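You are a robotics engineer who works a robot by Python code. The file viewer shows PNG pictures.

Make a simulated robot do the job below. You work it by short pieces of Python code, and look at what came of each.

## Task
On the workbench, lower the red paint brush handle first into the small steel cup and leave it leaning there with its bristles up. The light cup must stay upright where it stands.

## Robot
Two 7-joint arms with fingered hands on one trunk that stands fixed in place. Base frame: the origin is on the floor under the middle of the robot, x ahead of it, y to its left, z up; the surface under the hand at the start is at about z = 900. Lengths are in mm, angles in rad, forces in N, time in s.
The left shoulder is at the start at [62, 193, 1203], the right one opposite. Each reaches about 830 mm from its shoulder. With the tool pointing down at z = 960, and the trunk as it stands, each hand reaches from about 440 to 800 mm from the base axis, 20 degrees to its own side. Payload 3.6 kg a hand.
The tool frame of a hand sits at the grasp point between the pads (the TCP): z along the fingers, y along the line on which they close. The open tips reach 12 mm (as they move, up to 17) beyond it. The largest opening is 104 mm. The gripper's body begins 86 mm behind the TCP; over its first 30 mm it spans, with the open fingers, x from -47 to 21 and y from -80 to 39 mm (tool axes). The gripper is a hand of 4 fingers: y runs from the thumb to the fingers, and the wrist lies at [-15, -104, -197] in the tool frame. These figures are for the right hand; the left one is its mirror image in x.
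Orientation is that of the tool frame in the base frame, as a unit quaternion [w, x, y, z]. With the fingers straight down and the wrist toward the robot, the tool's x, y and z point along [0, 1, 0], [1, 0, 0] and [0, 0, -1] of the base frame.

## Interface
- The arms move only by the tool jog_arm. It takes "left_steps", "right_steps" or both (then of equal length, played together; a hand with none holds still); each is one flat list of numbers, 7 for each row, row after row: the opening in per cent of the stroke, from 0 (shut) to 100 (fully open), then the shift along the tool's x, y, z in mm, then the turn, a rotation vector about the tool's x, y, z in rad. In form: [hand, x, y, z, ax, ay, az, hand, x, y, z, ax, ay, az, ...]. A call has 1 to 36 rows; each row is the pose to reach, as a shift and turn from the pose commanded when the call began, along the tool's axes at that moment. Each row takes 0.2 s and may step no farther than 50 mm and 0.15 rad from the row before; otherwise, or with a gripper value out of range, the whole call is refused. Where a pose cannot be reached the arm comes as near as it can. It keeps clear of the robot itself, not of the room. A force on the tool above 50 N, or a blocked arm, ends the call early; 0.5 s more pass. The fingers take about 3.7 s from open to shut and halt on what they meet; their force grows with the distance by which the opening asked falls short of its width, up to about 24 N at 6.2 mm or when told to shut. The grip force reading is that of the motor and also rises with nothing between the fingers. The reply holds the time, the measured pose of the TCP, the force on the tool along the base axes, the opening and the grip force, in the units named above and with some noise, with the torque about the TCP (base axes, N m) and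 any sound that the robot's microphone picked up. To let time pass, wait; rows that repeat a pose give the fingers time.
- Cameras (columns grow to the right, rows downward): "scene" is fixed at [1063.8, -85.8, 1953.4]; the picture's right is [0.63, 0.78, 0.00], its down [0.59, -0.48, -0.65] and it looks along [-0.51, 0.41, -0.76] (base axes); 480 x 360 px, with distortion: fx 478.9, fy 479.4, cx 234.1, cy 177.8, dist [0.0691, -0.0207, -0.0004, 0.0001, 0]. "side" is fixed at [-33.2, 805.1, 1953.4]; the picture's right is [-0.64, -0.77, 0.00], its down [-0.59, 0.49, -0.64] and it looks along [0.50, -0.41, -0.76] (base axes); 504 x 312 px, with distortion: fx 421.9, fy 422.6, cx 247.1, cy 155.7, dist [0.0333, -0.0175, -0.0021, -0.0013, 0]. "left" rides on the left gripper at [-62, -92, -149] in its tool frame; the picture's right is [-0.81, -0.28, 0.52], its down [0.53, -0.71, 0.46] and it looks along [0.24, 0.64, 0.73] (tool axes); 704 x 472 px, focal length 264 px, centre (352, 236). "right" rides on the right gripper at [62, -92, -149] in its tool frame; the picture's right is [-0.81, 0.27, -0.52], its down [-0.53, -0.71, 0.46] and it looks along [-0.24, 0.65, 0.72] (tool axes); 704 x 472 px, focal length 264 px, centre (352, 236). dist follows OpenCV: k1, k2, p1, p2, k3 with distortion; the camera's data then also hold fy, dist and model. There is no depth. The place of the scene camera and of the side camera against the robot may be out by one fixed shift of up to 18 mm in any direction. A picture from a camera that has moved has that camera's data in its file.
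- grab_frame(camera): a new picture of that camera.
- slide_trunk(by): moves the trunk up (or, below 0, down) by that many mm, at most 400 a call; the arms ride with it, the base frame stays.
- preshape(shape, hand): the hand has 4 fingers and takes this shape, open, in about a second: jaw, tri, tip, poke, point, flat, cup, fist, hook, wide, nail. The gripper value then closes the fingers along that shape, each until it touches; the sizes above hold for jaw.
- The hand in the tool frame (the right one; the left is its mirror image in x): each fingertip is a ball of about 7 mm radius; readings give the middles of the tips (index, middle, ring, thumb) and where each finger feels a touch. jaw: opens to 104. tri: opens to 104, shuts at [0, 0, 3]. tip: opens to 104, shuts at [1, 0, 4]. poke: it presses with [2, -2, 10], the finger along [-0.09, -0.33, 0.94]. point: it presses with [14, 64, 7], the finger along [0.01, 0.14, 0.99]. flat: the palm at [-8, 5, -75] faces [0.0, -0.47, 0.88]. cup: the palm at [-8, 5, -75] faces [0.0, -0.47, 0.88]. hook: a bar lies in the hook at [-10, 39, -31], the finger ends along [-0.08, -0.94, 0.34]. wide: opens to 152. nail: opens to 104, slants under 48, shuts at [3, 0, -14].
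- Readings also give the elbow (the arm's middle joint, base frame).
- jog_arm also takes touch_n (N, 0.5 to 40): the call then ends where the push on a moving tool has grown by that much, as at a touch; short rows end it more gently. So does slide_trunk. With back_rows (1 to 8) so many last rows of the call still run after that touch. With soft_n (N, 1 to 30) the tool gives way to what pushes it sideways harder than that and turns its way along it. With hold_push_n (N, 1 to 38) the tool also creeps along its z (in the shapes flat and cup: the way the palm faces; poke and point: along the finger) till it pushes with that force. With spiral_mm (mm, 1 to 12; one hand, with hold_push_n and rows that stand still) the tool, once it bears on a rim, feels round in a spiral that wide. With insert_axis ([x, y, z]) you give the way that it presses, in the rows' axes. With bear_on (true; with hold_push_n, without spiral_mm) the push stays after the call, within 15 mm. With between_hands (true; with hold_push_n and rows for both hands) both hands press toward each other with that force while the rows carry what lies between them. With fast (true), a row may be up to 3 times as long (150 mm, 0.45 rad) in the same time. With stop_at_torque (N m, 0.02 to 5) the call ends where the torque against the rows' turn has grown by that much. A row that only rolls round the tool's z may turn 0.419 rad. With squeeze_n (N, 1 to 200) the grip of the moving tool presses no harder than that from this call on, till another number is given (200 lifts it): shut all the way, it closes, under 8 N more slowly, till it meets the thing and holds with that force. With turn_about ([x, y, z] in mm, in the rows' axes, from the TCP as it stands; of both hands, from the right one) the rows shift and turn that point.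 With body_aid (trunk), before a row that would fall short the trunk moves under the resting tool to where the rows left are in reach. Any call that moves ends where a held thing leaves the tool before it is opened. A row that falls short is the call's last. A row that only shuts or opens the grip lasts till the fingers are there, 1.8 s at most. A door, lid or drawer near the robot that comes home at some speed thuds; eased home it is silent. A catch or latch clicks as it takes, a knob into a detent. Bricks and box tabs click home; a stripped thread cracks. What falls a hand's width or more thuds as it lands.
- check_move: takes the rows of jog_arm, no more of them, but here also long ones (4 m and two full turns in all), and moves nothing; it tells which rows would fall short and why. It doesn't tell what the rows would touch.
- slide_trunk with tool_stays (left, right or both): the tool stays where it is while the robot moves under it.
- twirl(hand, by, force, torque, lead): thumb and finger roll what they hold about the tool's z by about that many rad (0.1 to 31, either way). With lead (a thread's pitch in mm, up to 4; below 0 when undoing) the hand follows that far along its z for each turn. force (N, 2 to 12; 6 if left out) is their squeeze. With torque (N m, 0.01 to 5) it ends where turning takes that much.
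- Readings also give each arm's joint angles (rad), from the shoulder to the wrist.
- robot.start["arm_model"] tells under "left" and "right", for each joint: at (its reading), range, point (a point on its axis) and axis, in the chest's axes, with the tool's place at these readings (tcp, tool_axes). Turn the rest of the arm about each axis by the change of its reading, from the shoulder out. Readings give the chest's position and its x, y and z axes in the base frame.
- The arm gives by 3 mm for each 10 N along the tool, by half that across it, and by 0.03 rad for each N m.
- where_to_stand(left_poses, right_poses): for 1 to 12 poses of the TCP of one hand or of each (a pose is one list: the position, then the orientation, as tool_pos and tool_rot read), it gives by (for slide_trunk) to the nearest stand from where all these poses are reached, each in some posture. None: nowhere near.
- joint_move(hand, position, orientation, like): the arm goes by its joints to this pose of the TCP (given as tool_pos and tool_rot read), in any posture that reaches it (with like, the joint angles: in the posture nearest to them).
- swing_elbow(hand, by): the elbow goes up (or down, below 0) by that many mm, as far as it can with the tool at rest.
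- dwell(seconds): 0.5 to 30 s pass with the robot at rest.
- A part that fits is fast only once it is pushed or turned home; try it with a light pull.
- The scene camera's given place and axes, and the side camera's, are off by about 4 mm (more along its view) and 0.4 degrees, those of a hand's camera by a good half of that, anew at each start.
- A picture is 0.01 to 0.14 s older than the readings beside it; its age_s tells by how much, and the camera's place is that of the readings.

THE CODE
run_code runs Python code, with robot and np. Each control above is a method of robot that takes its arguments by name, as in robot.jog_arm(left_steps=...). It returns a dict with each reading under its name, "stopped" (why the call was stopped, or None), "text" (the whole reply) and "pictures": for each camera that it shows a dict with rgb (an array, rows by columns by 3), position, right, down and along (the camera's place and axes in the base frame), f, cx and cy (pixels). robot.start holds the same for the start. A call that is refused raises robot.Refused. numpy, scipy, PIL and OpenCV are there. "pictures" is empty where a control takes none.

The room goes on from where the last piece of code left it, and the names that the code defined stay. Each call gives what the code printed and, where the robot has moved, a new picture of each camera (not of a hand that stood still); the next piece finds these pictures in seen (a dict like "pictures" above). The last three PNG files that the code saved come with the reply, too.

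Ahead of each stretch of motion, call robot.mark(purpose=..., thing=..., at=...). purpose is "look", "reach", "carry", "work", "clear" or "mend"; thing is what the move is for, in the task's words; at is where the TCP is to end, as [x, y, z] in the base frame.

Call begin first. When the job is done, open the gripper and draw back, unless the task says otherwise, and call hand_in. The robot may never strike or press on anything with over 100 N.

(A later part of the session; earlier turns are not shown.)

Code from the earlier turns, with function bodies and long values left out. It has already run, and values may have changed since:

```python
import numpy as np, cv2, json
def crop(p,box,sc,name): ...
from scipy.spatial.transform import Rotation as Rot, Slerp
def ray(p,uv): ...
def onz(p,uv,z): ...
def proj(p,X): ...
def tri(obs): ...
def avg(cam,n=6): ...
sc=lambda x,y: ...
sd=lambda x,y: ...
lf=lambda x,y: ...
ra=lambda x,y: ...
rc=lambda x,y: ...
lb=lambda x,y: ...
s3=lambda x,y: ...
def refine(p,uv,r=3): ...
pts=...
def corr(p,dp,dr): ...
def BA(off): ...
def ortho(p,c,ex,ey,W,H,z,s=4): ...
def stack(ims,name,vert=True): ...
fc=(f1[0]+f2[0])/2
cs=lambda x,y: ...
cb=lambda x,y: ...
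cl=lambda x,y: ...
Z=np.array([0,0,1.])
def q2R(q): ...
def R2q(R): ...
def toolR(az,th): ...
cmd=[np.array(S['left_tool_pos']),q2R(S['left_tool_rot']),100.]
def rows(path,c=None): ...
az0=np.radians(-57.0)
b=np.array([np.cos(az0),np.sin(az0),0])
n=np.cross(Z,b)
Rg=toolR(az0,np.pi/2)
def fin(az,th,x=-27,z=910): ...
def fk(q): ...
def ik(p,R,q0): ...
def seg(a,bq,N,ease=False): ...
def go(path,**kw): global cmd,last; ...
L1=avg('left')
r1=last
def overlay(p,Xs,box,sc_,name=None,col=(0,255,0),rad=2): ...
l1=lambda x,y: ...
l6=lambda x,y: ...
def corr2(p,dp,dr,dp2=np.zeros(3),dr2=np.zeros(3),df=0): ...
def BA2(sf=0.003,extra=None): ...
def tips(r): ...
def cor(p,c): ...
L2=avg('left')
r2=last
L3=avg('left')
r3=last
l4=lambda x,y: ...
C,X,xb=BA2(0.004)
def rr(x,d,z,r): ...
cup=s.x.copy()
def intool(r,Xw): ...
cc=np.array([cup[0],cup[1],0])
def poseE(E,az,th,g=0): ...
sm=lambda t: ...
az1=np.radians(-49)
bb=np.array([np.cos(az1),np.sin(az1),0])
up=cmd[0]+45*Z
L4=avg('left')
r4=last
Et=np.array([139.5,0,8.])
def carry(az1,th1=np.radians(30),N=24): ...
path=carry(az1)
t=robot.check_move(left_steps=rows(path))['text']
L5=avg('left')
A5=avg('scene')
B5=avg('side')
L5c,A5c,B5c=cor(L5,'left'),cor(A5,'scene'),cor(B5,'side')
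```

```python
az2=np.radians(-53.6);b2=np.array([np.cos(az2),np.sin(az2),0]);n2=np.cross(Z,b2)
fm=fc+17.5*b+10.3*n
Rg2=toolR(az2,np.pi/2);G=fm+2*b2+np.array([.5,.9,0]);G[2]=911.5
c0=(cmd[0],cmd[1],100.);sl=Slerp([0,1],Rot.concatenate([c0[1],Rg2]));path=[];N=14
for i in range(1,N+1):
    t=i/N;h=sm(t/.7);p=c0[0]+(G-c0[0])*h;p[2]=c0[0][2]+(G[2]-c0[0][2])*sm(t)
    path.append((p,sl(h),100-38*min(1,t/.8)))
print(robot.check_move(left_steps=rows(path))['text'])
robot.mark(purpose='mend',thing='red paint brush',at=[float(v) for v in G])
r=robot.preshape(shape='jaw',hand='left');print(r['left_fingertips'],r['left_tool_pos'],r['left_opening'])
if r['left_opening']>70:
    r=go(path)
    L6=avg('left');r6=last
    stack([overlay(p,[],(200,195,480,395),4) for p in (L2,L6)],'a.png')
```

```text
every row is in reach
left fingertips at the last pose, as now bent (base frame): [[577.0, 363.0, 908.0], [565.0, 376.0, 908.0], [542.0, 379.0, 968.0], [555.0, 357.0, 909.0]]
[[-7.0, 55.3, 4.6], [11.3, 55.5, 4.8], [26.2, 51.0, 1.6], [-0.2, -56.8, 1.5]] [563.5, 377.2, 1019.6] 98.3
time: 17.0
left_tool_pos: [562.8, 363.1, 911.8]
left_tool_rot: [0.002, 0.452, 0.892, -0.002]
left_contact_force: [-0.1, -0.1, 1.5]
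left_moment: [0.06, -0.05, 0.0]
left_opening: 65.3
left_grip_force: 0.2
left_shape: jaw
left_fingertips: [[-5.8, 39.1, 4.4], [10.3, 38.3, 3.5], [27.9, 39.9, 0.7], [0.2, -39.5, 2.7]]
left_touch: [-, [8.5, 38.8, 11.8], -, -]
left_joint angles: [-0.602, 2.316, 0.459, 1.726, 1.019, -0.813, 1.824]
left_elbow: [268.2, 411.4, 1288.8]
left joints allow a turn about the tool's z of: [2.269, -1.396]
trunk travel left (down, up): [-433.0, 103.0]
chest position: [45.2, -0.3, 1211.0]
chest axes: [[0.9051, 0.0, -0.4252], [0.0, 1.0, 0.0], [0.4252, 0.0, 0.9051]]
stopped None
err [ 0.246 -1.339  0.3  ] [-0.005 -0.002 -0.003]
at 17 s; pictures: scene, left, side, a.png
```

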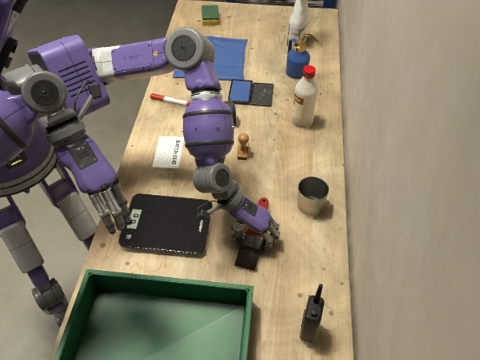

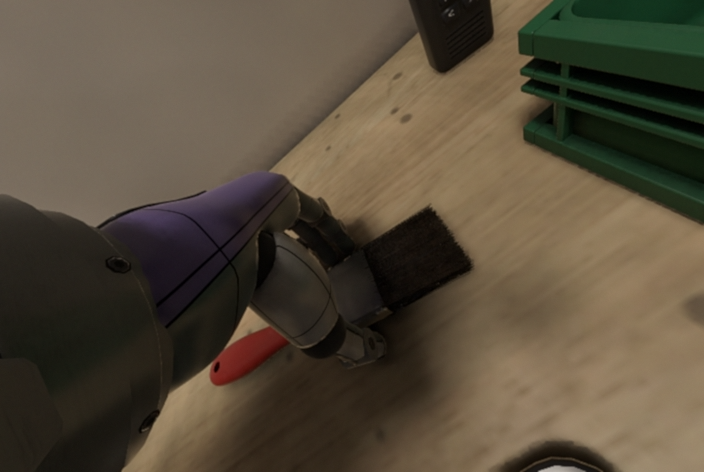

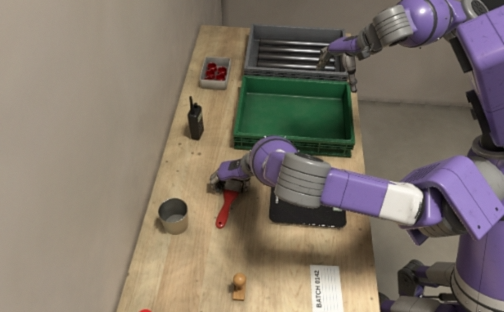

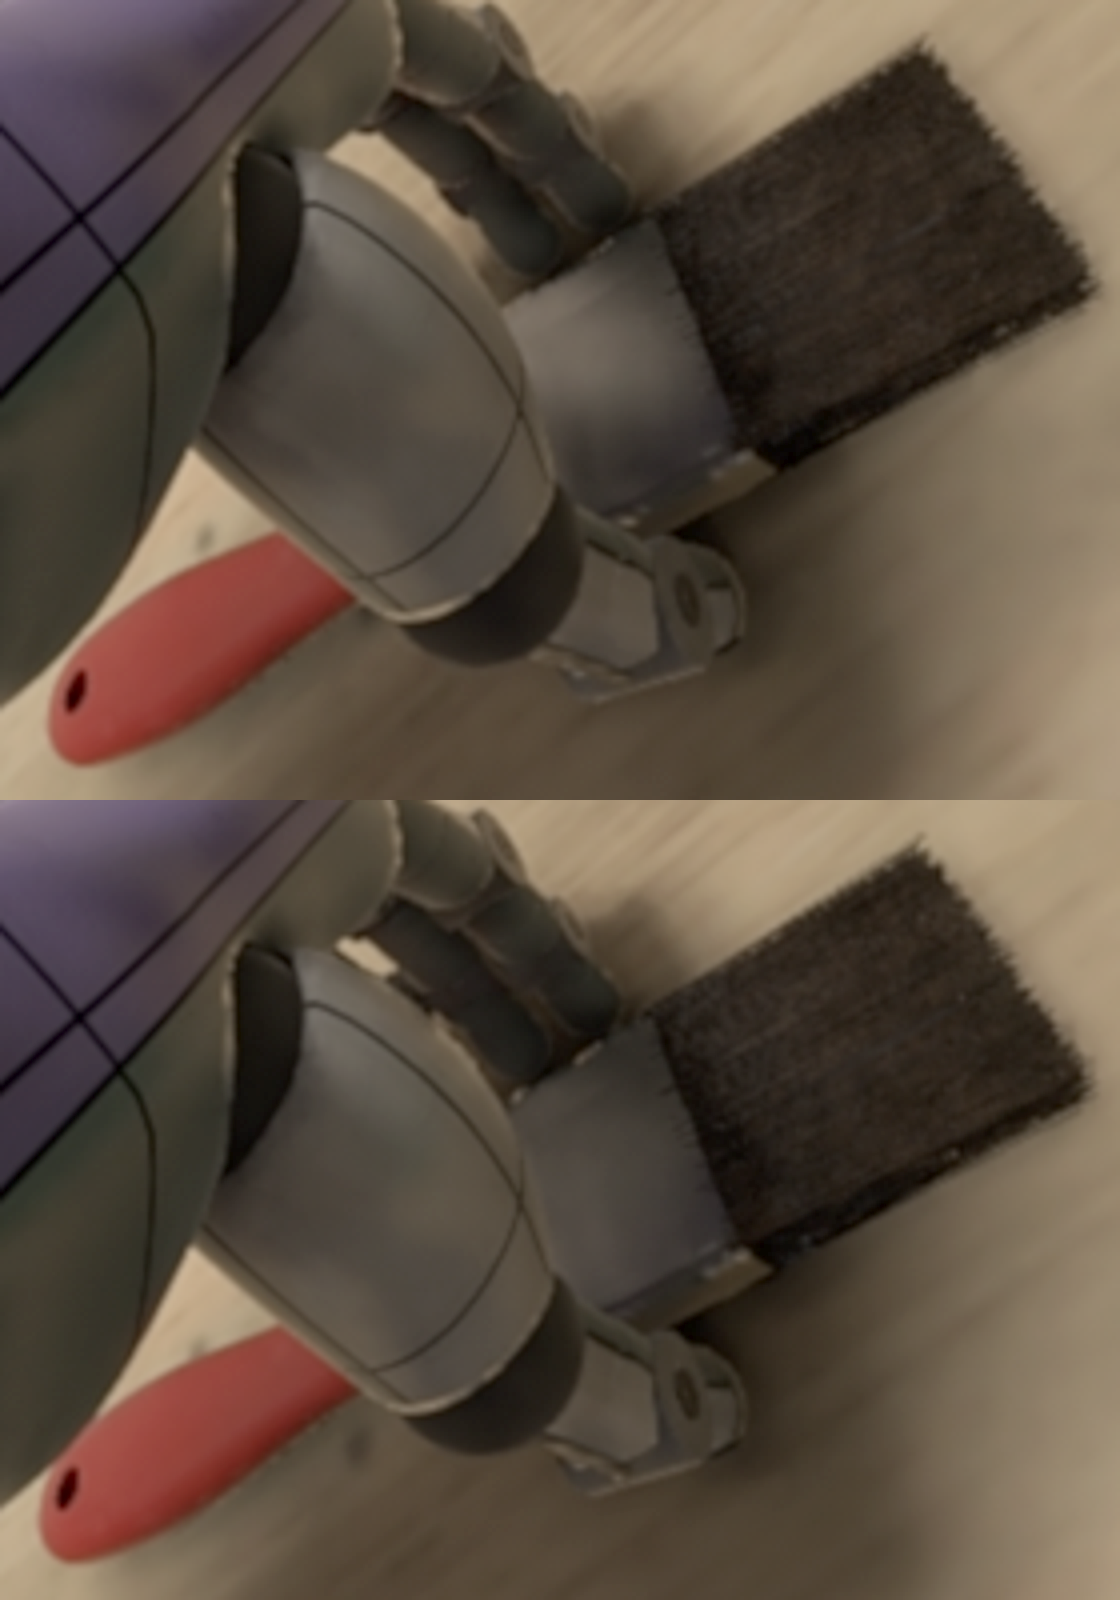

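```python
Rg3=Rg2*Rot.from_rotvec([-0.025,0,0]);G2=G-1.3*Z
robot.mark(purpose='mend',thing='red paint brush',at=[float(v) for v in G2])
r=go([(G2,Rg3,56),(G2,Rg3,0)],squeeze_n=18)
L7=avg('left');r7=last
stack([overlay(p,[],(200,195,480,395),4) for p in (L6,L7)],'a.png')
```

```text
time: 18.0
left_tool_pos: [563.7, 363.4, 913.1]
left_tool_rot: [0.005, 0.451, 0.892, 0.011]
left_contact_force: [-0.4, -0.6, 4.6]
left_moment: [-0.08, 0.15, -0.03]
left_opening: 46.0
left_grip_force: 18.0
left_shape: jaw
left_fingertips: [[-6.5, 32.0, 4.0], [10.9, 31.2, 3.6], [27.8, 27.4, 0.7], [0.7, -29.7, 3.4]]
left_touch: [[-6.1, 26.8, 4.3], [11.5, 26.2, 3.8], [27.5, 24.0, 2.1], [-0.4, -26.4, 4.5]]
left_joint angles: [-0.606, 2.32, 0.459, 1.74, 0.976, -0.831, 1.862]
left_elbow: [267.0, 410.4, 1294.3]
left joints allow a turn about the tool's z of: [2.269, -1.571]
trunk travel left (down, up): [-433.0, 103.0]
chest position: [45.0, -0.4, 1211.0]
chest axes: [[0.9052, 0.0, -0.4251], [0.0, 1.0, 0.0001], [0.4251, -0.0001, 0.9052]]
stopped None
err [ 1.146 -1.039  2.9  ] [ 0.     0.001 -0.001]
at 18 s; pictures: scene, left, side, a.png
```

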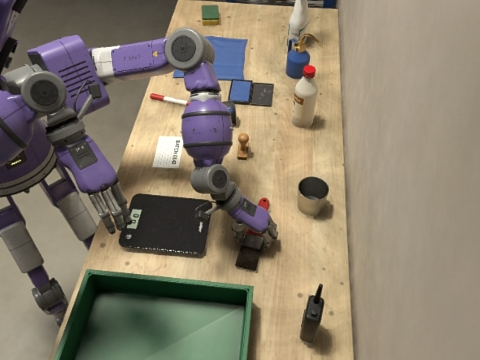

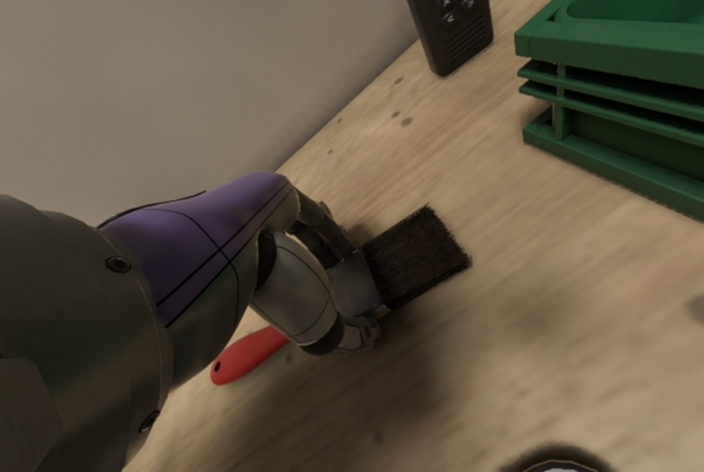

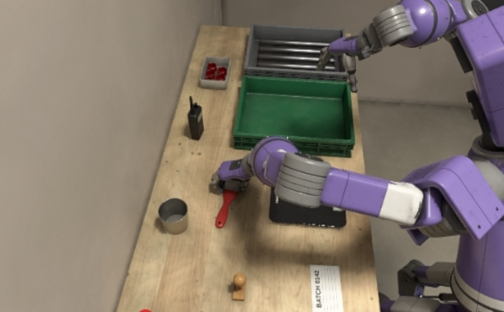

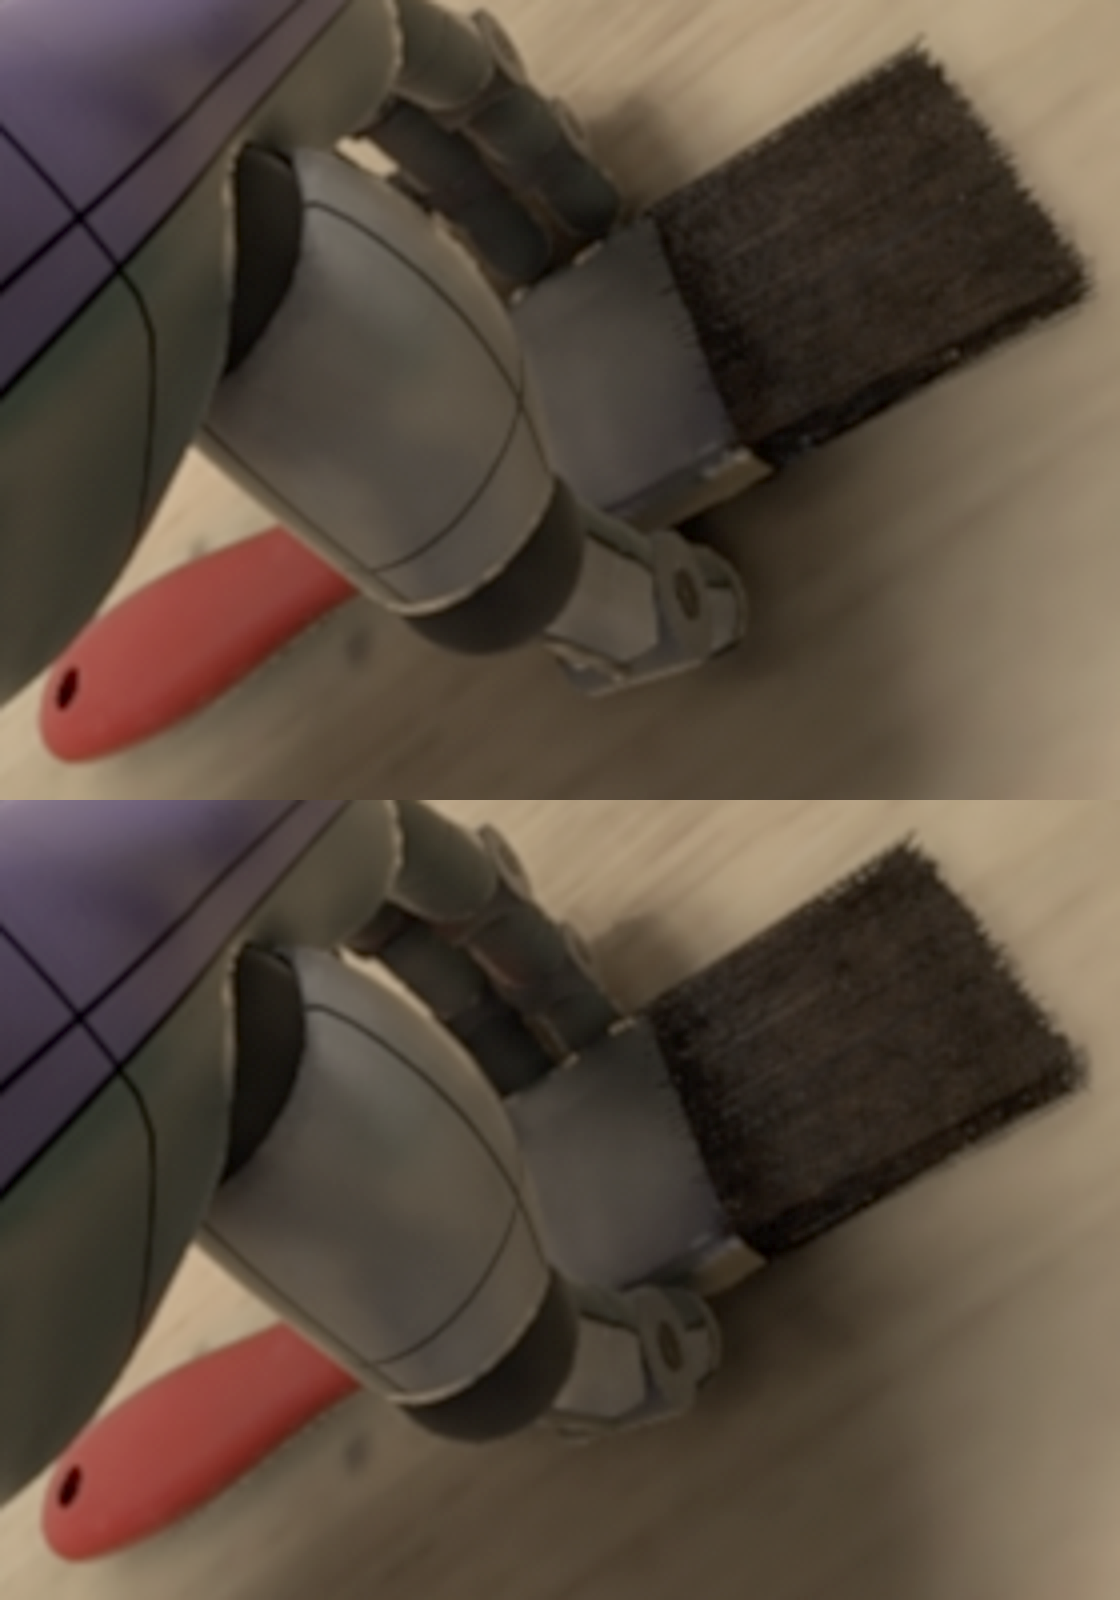

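```python
def show(r): print('\n'.join(l for l in r['text'].split('\n') if not l.startswith(('right','chest','trunk'))))
up=cmd[0]+18*Z
robot.mark(purpose='mend',thing='red paint brush',at=[float(v) for v in up])
r=go(seg(tuple(cmd),(up,Rg3,0),4,True))
L8=avg('left',2);r8=last
r=robot.dwell(seconds=2.5);show(r);r9=r
L9=avg('left',3)
stack([overlay(p,[],(200,195,480,395),4) for p in (L8,L9)],'a.png')
```

```text
time: 19.2
left_tool_pos: [561.8, 363.1, 928.1]
left_tool_rot: [0.005, 0.451, 0.893, 0.011]
left_contact_force: [-0.4, -0.1, -0.7]
left_moment: [-0.02, -0.01, 0.0]
left_opening: 45.1
left_grip_force: 18.1
left_shape: jaw
left_fingertips: [[-4.5, 31.1, 3.3], [12.5, 31.4, 4.4], [27.3, 26.7, -0.7], [-1.0, -30.4, 3.4]]
left_touch: [[-5.0, 26.1, 4.5], [10.7, 26.0, 4.0], [26.9, 22.7, 3.8], [-0.4, -25.3, 3.1]]
left_joint angles: [-0.555, 2.309, 0.454, 1.763, 1.009, -0.852, 1.829]
left_elbow: [260.6, 416.9, 1299.4]
left joints allow a turn about the tool's z of: [2.269, -1.571]
trunk travel left (down, up): [-433.0, 103.0]
chest position: [45.2, -0.3, 1211.0]
chest axes: [[0.905, 0.0, -0.4253], [0.0, 1.0, 0.0], [0.4253, 0.0, 0.905]]
stopped None
err [-0.754 -1.339 -0.1  ] [0.    0.001 0.   ]
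time: 21.7
left_tool_pos: [561.8, 363.1, 927.8]
left_tool_rot: [0.006, 0.45, 0.893, 0.012]
left_contact_force: [-0.3, 0.5, -0.6]
left_mean force: [-0.01, -0.02, -0.76]
left_moment: [0.02, 0.01, 0.0]
left_opening: 44.4
left_grip_force: 17.4
left_shape: jaw
left_fingertips: [[-4.5, 31.1, 3.3], [12.5, 31.4, 4.4], [27.0, 26.9, -0.1], [0.6, -29.0, 3.2]]
left_touch: [[-4.5, 25.9, 3.9], [11.9, 26.2, 3.4], [26.7, 23.7, 4.2], [0.1, -25.0, 2.9]]
left_joint angles: [-0.555, 2.309, 0.454, 1.763, 1.009, -0.852, 1.829]
left_elbow: [260.6, 416.9, 1299.4]
at 22 s; pictures: scene, left, side, a.png
```

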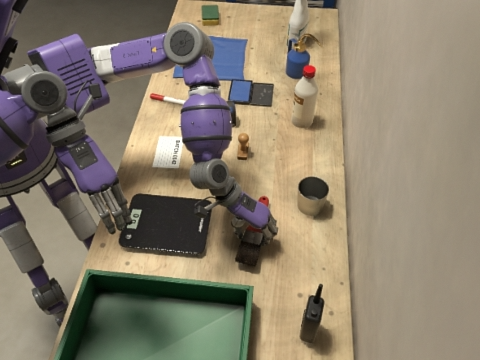

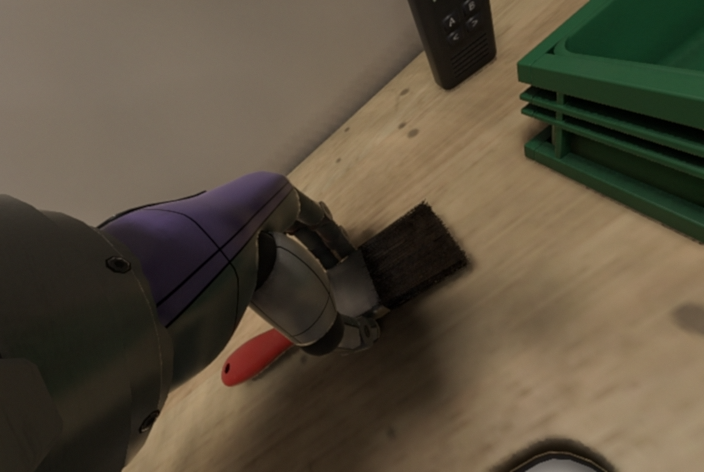

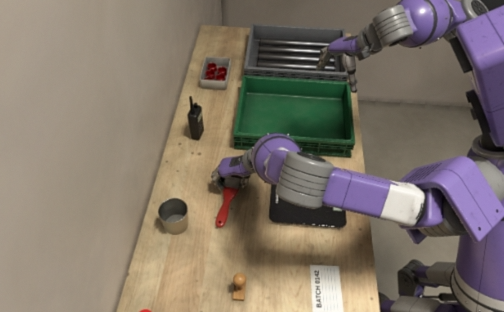

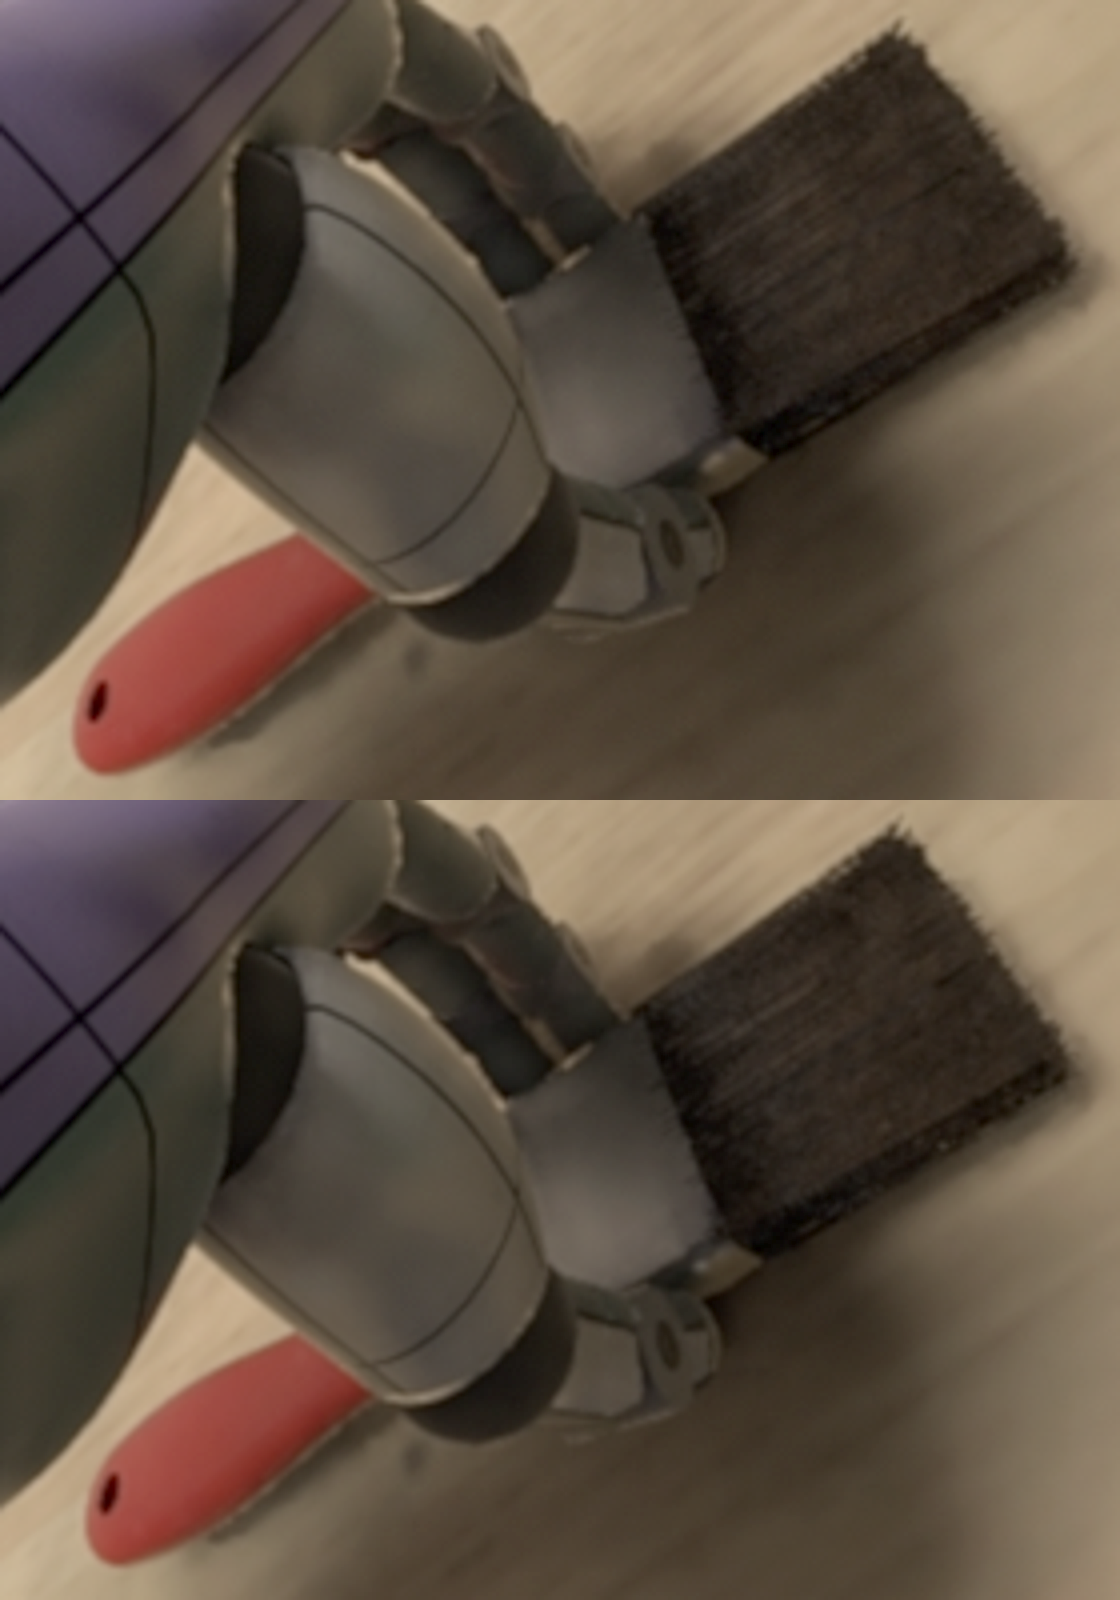

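```python
L10=avg('left',4)
def toolcam(p,r):
    q=cor(p,'left');Ri=q2R(r['left_tool_rot']).inv();q['position']=Ri.apply(q['position']-np.array(r['left_tool_pos']))
    for k in('right','down','along'): q[k]=Ri.apply(q[k])
    return q
tc=[toolcam(p,r_) for p,r_ in[(L1,r1),(L2,r2),(L3,r3),(L4,r4),(L6,r6),(L7,r7),(L8,r8),(L9,r9)]]
TC=dict(tc[0])
for k in('position','right','down','along'): TC[k]=np.mean([q[k] for q in tc],0)
print(TC['position'])
def tcam(p): q=dict(TC);q['rgb']=p['rgb'];return q
stack([stack_ for stack_ in [np.concatenate([np.array(overlay(p,[],(340,235,410,335),6)) for p in row],1) for row in[(L6,L7,L8),(L9,L10,L4)]]],'a.png')
stack([stack_ for stack_ in [np.concatenate([np.array(overlay(p,[],(205,320,305,395),5)) for p in row],1) for row in[(L6,L7,L8),(L9,L10,L4)]]],'b.png')
def g8(p): return cv2.cvtColor(np.array(overlay(p,[],(200,195,480,395),4)),cv2.COLOR_RGB2GRAY)
f0=np.array([[66,689],[652,224],[738,450],[766,470],[915,52],[1078,285],[700,350]],np.float32)
prev=L6;f=f0
for nm,p in[('7',L7),('8',L8),('9',L9),('10',L10)]:
    f2,st,_=cv2.calcOpticalFlowPyrLK(g8(prev),g8(p),f,None,winSize=(45,45),maxLevel=2)
    print(nm,((f2-f)/4).round(1).tolist());f=f2;prev=p
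```

```text
[ -62.649  -93.262 -151.159]
7 [[0.699999988079071, -0.5], [-1.7000000476837158, -0.699999988079071], [-2.200000047683716, -2.799999952316284], [-1.600000023841858, -2.0999999046325684], [-1.899999976158142, -1.399999976158142], [-1.7000000476837158, -3.0], [-1.5, -2.200000047683716]]
8 [[24.399999618530273, -16.299999237060547], [-0.8999999761581421, -0.5], [0.699999988079071, 0.30000001192092896], [0.6000000238418579, -0.20000000298023224], [-2.799999952316284, -2.799999952316284], [-0.6000000238418579, -1.100000023841858], [-0.30000001192092896, -0.30000001192092896]]
9 [[0.800000011920929, -0.6000000238418579], [-0.5, 0.0], [-1.2000000476837158, 1.0], [-1.5, 0.5], [-0.20000000298023224, -0.4000000059604645], [-0.4000000059604645, 0.8999999761581421], [-2.0, -1.899999976158142]]
10 [[0.20000000298023224, -0.0], [0.0, 0.0], [0.0, -0.0], [0.0, 0.0], [-0.0, 0.0], [-0.10000000149011612, -0.0], [0.0, -0.0]]
at 22 s; pictures: a.png, b.png
```

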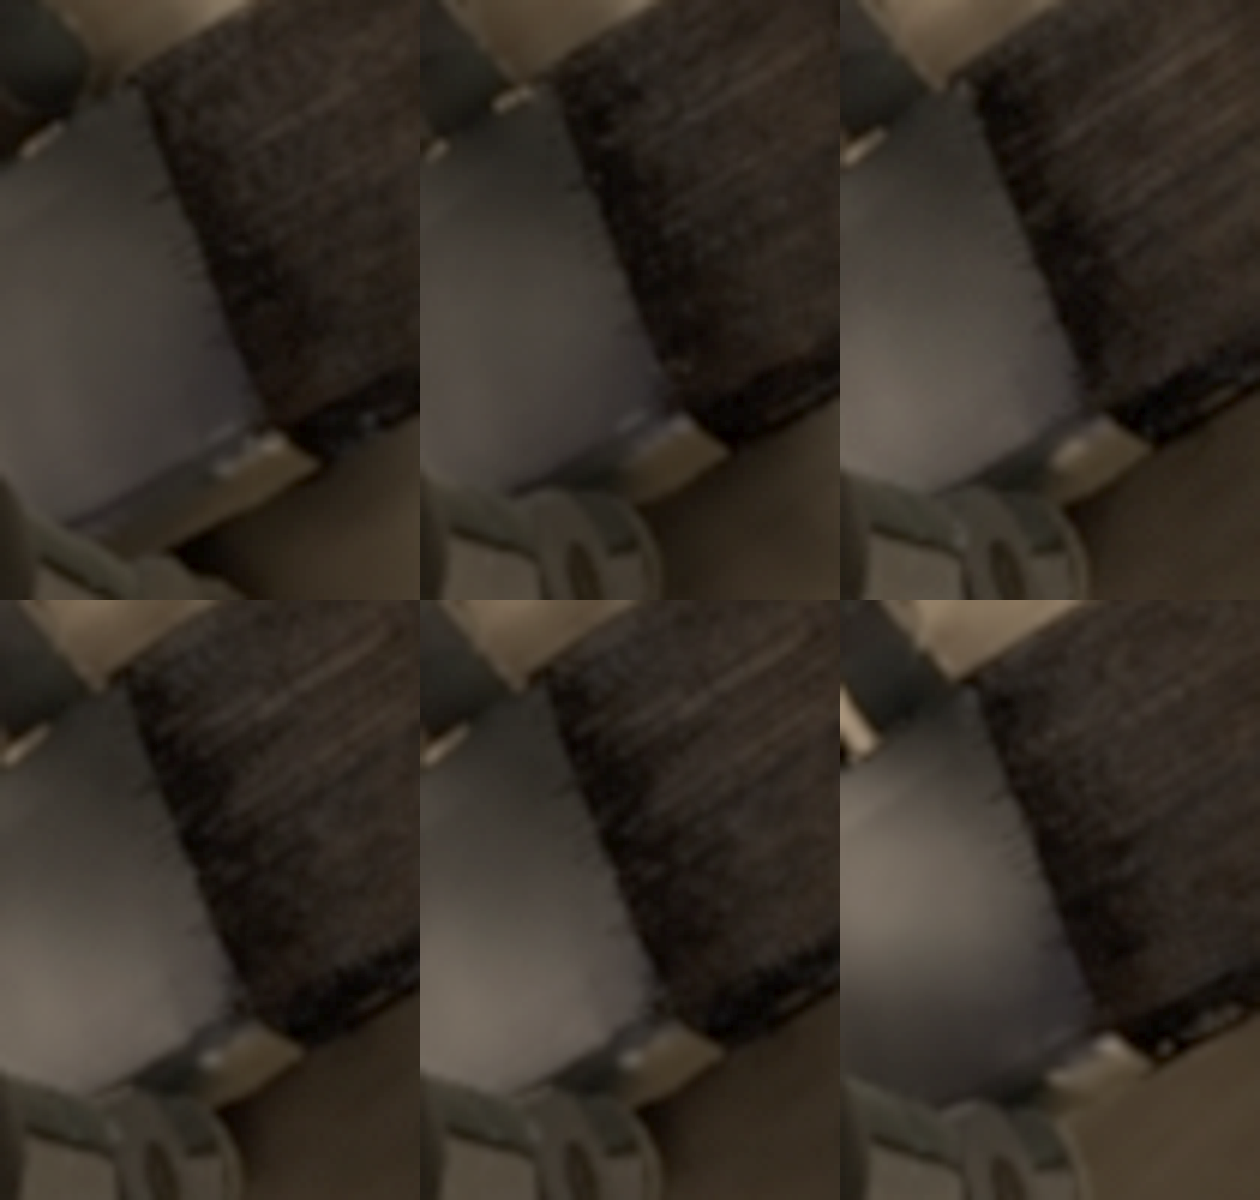

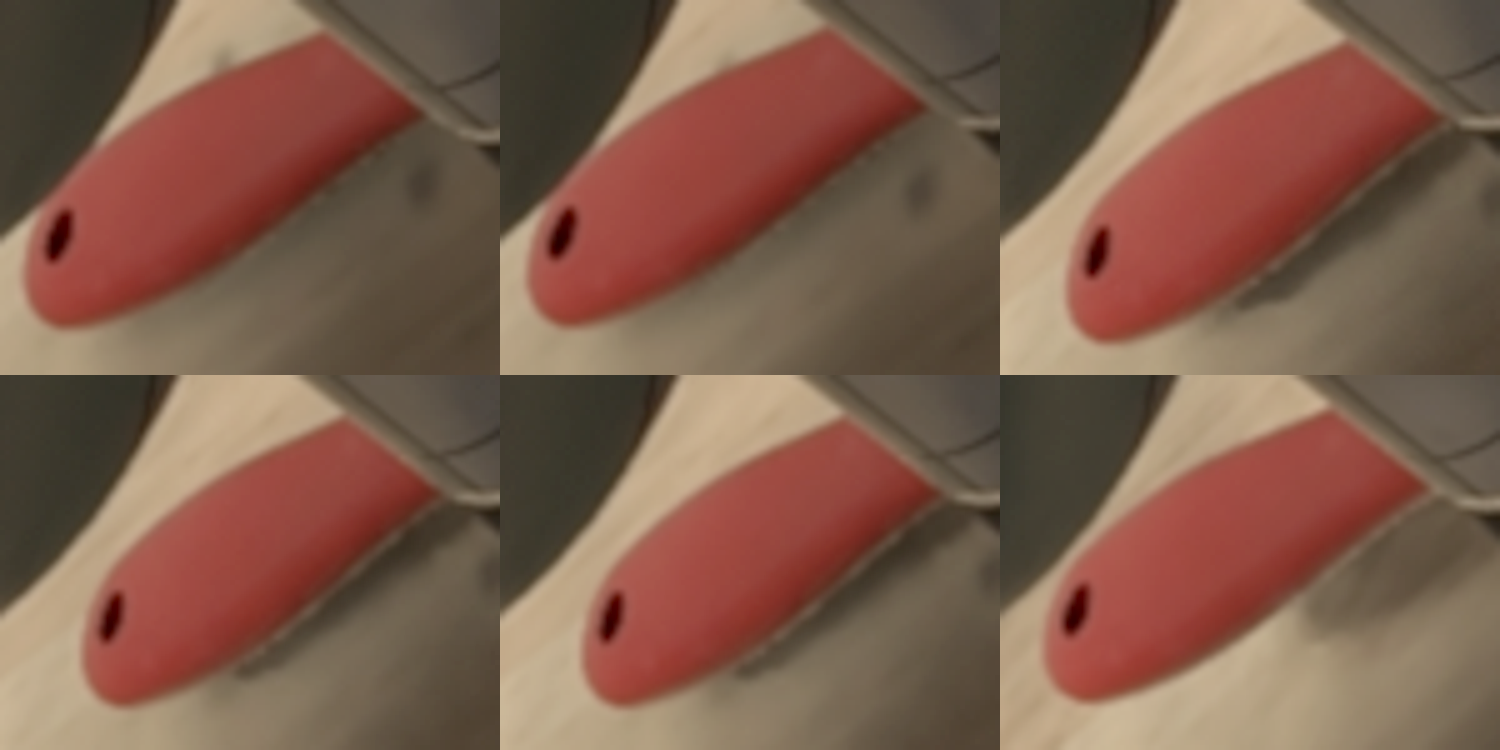

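```python
Et=np.array([140,-3,13.])
def carry2(N=28,th1=np.radians(32)):
    E0=cmd[0]+cmd[1].apply(Et);E1=cc+3*bb+998*Z
    sl=Slerp([0,1],Rot.concatenate([cmd[1],toolR(az1,th1)]));out=[]
    for i in range(1,N+1):
        t=i/N;h=sm((t-.25)/.75);E=E0+(E1-E0)*h;E[2]=E0[2]+(1008-E0[2])*sm(t/.68)-10*sm((t-.75)/.25)
        R=sl(sm(t/.95));out.append((E-R.apply(Et),R,0))
    return out
path=carry2()
t=robot.check_move(left_steps=rows(path))['text'];print(t)
if 'every row' in t:
    robot.mark(purpose='carry',thing='red paint brush',at=[float(v) for v in path[-1][0]])
    r=go(path)
    L11=avg('left',3);A11=avg('scene',3);B11=avg('side',3);r11=last
    stack([overlay(p,[],(150,195,480,460),3) for p in (L10,L11)],'a.png')
    stack([overlay(A11,[],(280,130,370,220),9),overlay(B11,[],(115,130,215,230),9).crop((0,0,900,810))],'b.png',False)
```

```text
every row is in reach
left fingertips at the last pose, as now bent (base frame): [[637.0, 534.0, 1126.0], [631.0, 541.0, 1111.0], [621.0, 547.0, 1101.0], [590.0, 497.0, 1122.0]]
time: 27.6
left_tool_pos: [610.0, 517.3, 1122.1]
left_tool_rot: [0.443, 0.363, 0.795, -0.201]
left_contact_force: [0.0, -1.2, -0.7]
left_moment: [-0.04, 0.01, 0.01]
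left_opening: 44.3
left_grip_force: 17.7
left_shape: jaw
left_fingertips: [[-6.2, 29.7, 4.4], [11.3, 31.0, 3.1], [27.9, 27.1, 0.1], [0.0, -30.1, 2.8]]
left_touch: [[-6.2, 26.4, 3.7], [10.9, 26.7, 2.7], [27.5, 22.5, 3.5], [-0.5, -25.4, 2.6]]
left_joint angles: [-0.469, 1.772, 0.771, 1.22, 2.47, -0.468, 0.393]
left_elbow: [139.9, 493.1, 1238.1]
left joints allow a turn about the tool's z of: [0.0, -1.222]
trunk travel left (down, up): [-433.0, 103.0]
chest position: [45.3, -0.2, 1211.0]
chest axes: [[0.905, 0.0, -0.4254], [0.0, 1.0, 0.0], [0.4254, 0.0, 0.905]]
stopped None
err [-0.14  -1.382 -1.516] [-0.001 -0.004 -0.   ]
at 28 s; pictures: scene, left, side, a.png, b.png
```

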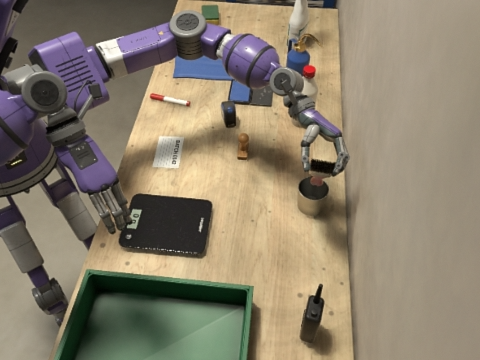

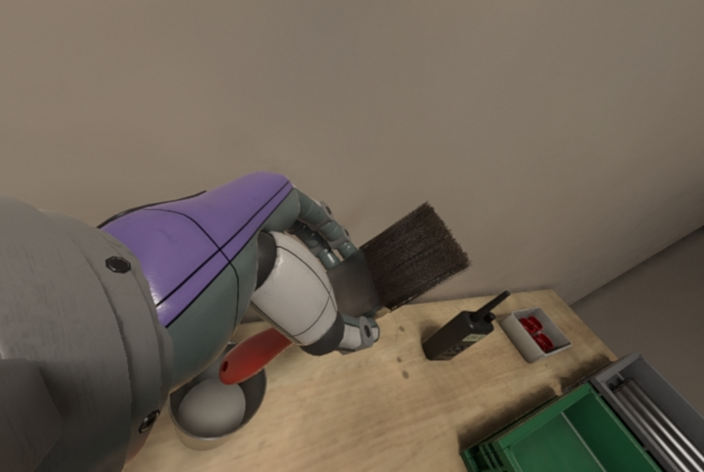

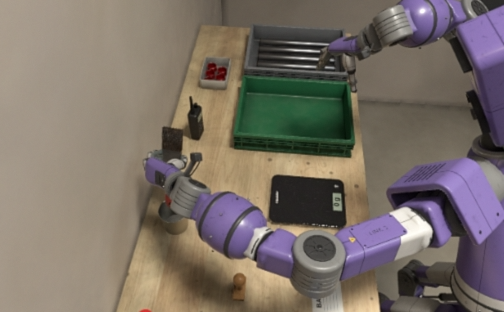

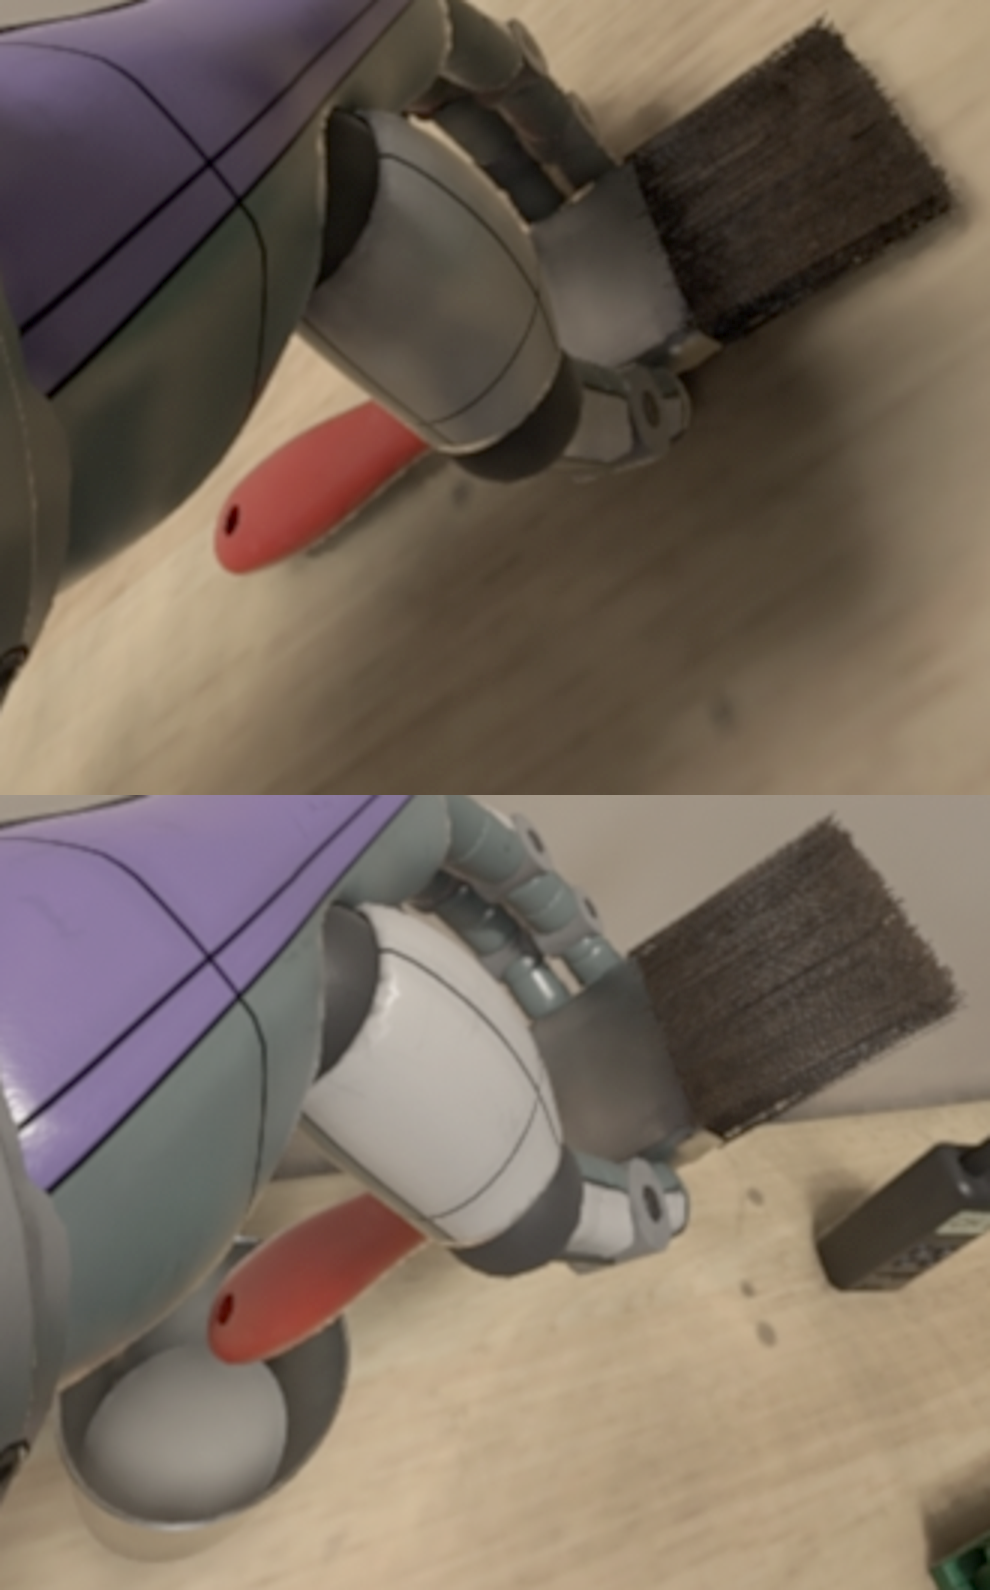

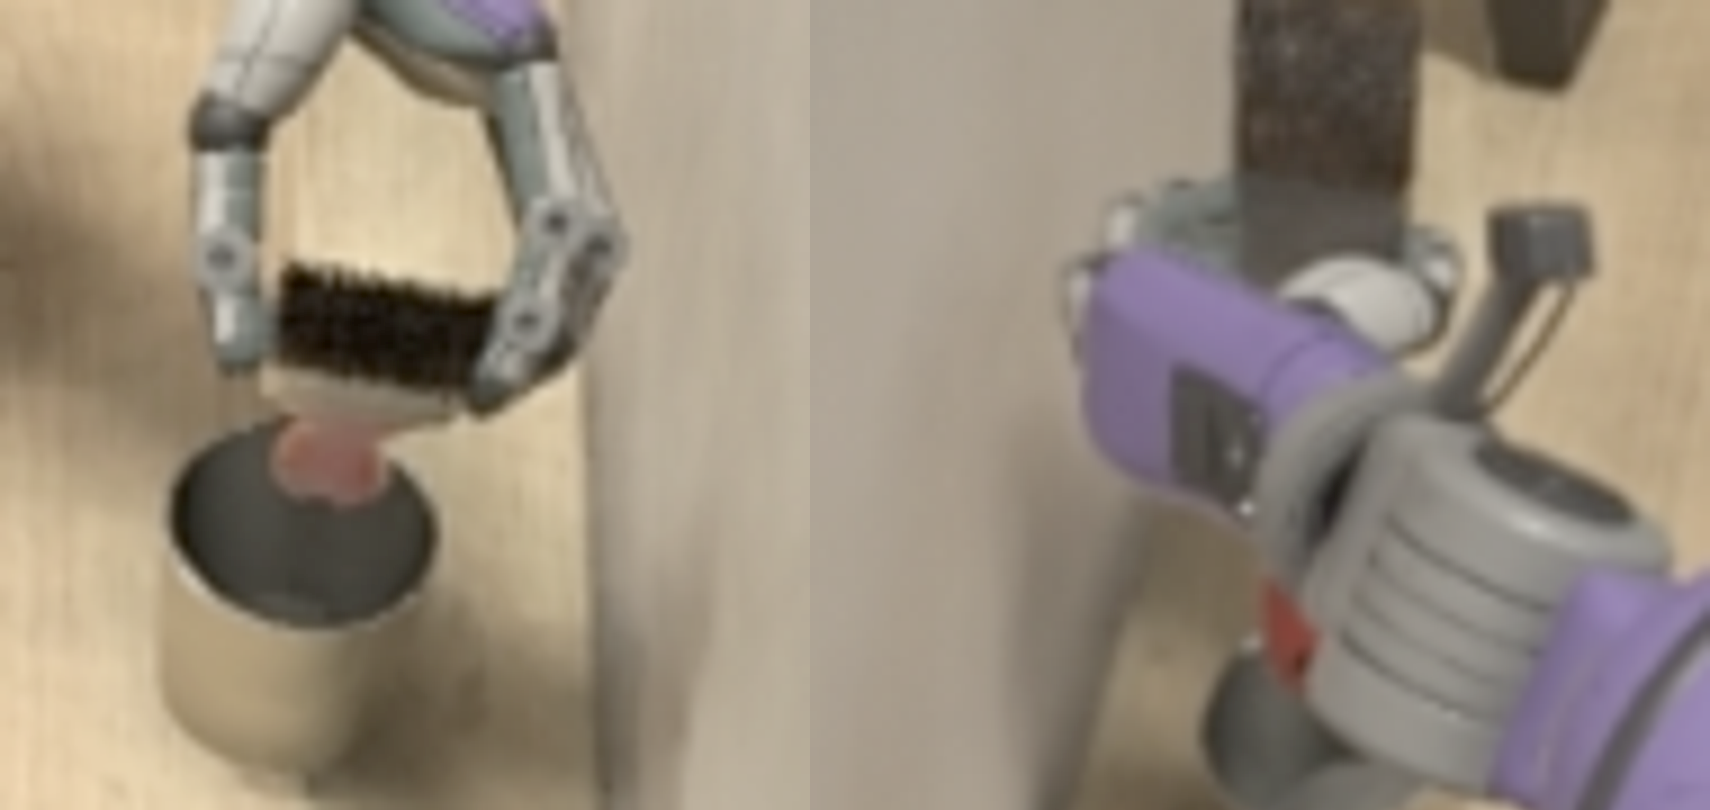

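```python
L11c,A11c,B11c=cor(L11,'left'),cor(A11,'scene'),cor(B11,'side')
def circ(c,z,r,N=48): a=np.linspace(0,2*np.pi,N,endpoint=False);return np.stack([c[0]+r*np.cos(a),c[1]+r*np.sin(a),0*a+z],1)
stack([overlay(L11c,[],(160,325,290,460),6),overlay(L11c,[*circ(cup,976,38.3),*circ(cup,901,34.5)],(160,325,290,460),6,rad=1)],'a.png',False)
overlay(L11c,[X[k] for k in pts],(330,190,490,390),6,'b.png')
stack([overlay(A11c,[],(295,150,355,220),12),overlay(B11c,[],(145,120,215,225),8)],'c.png',False)
```

```text
at 28 s; pictures: a.png, b.png, c.png
```

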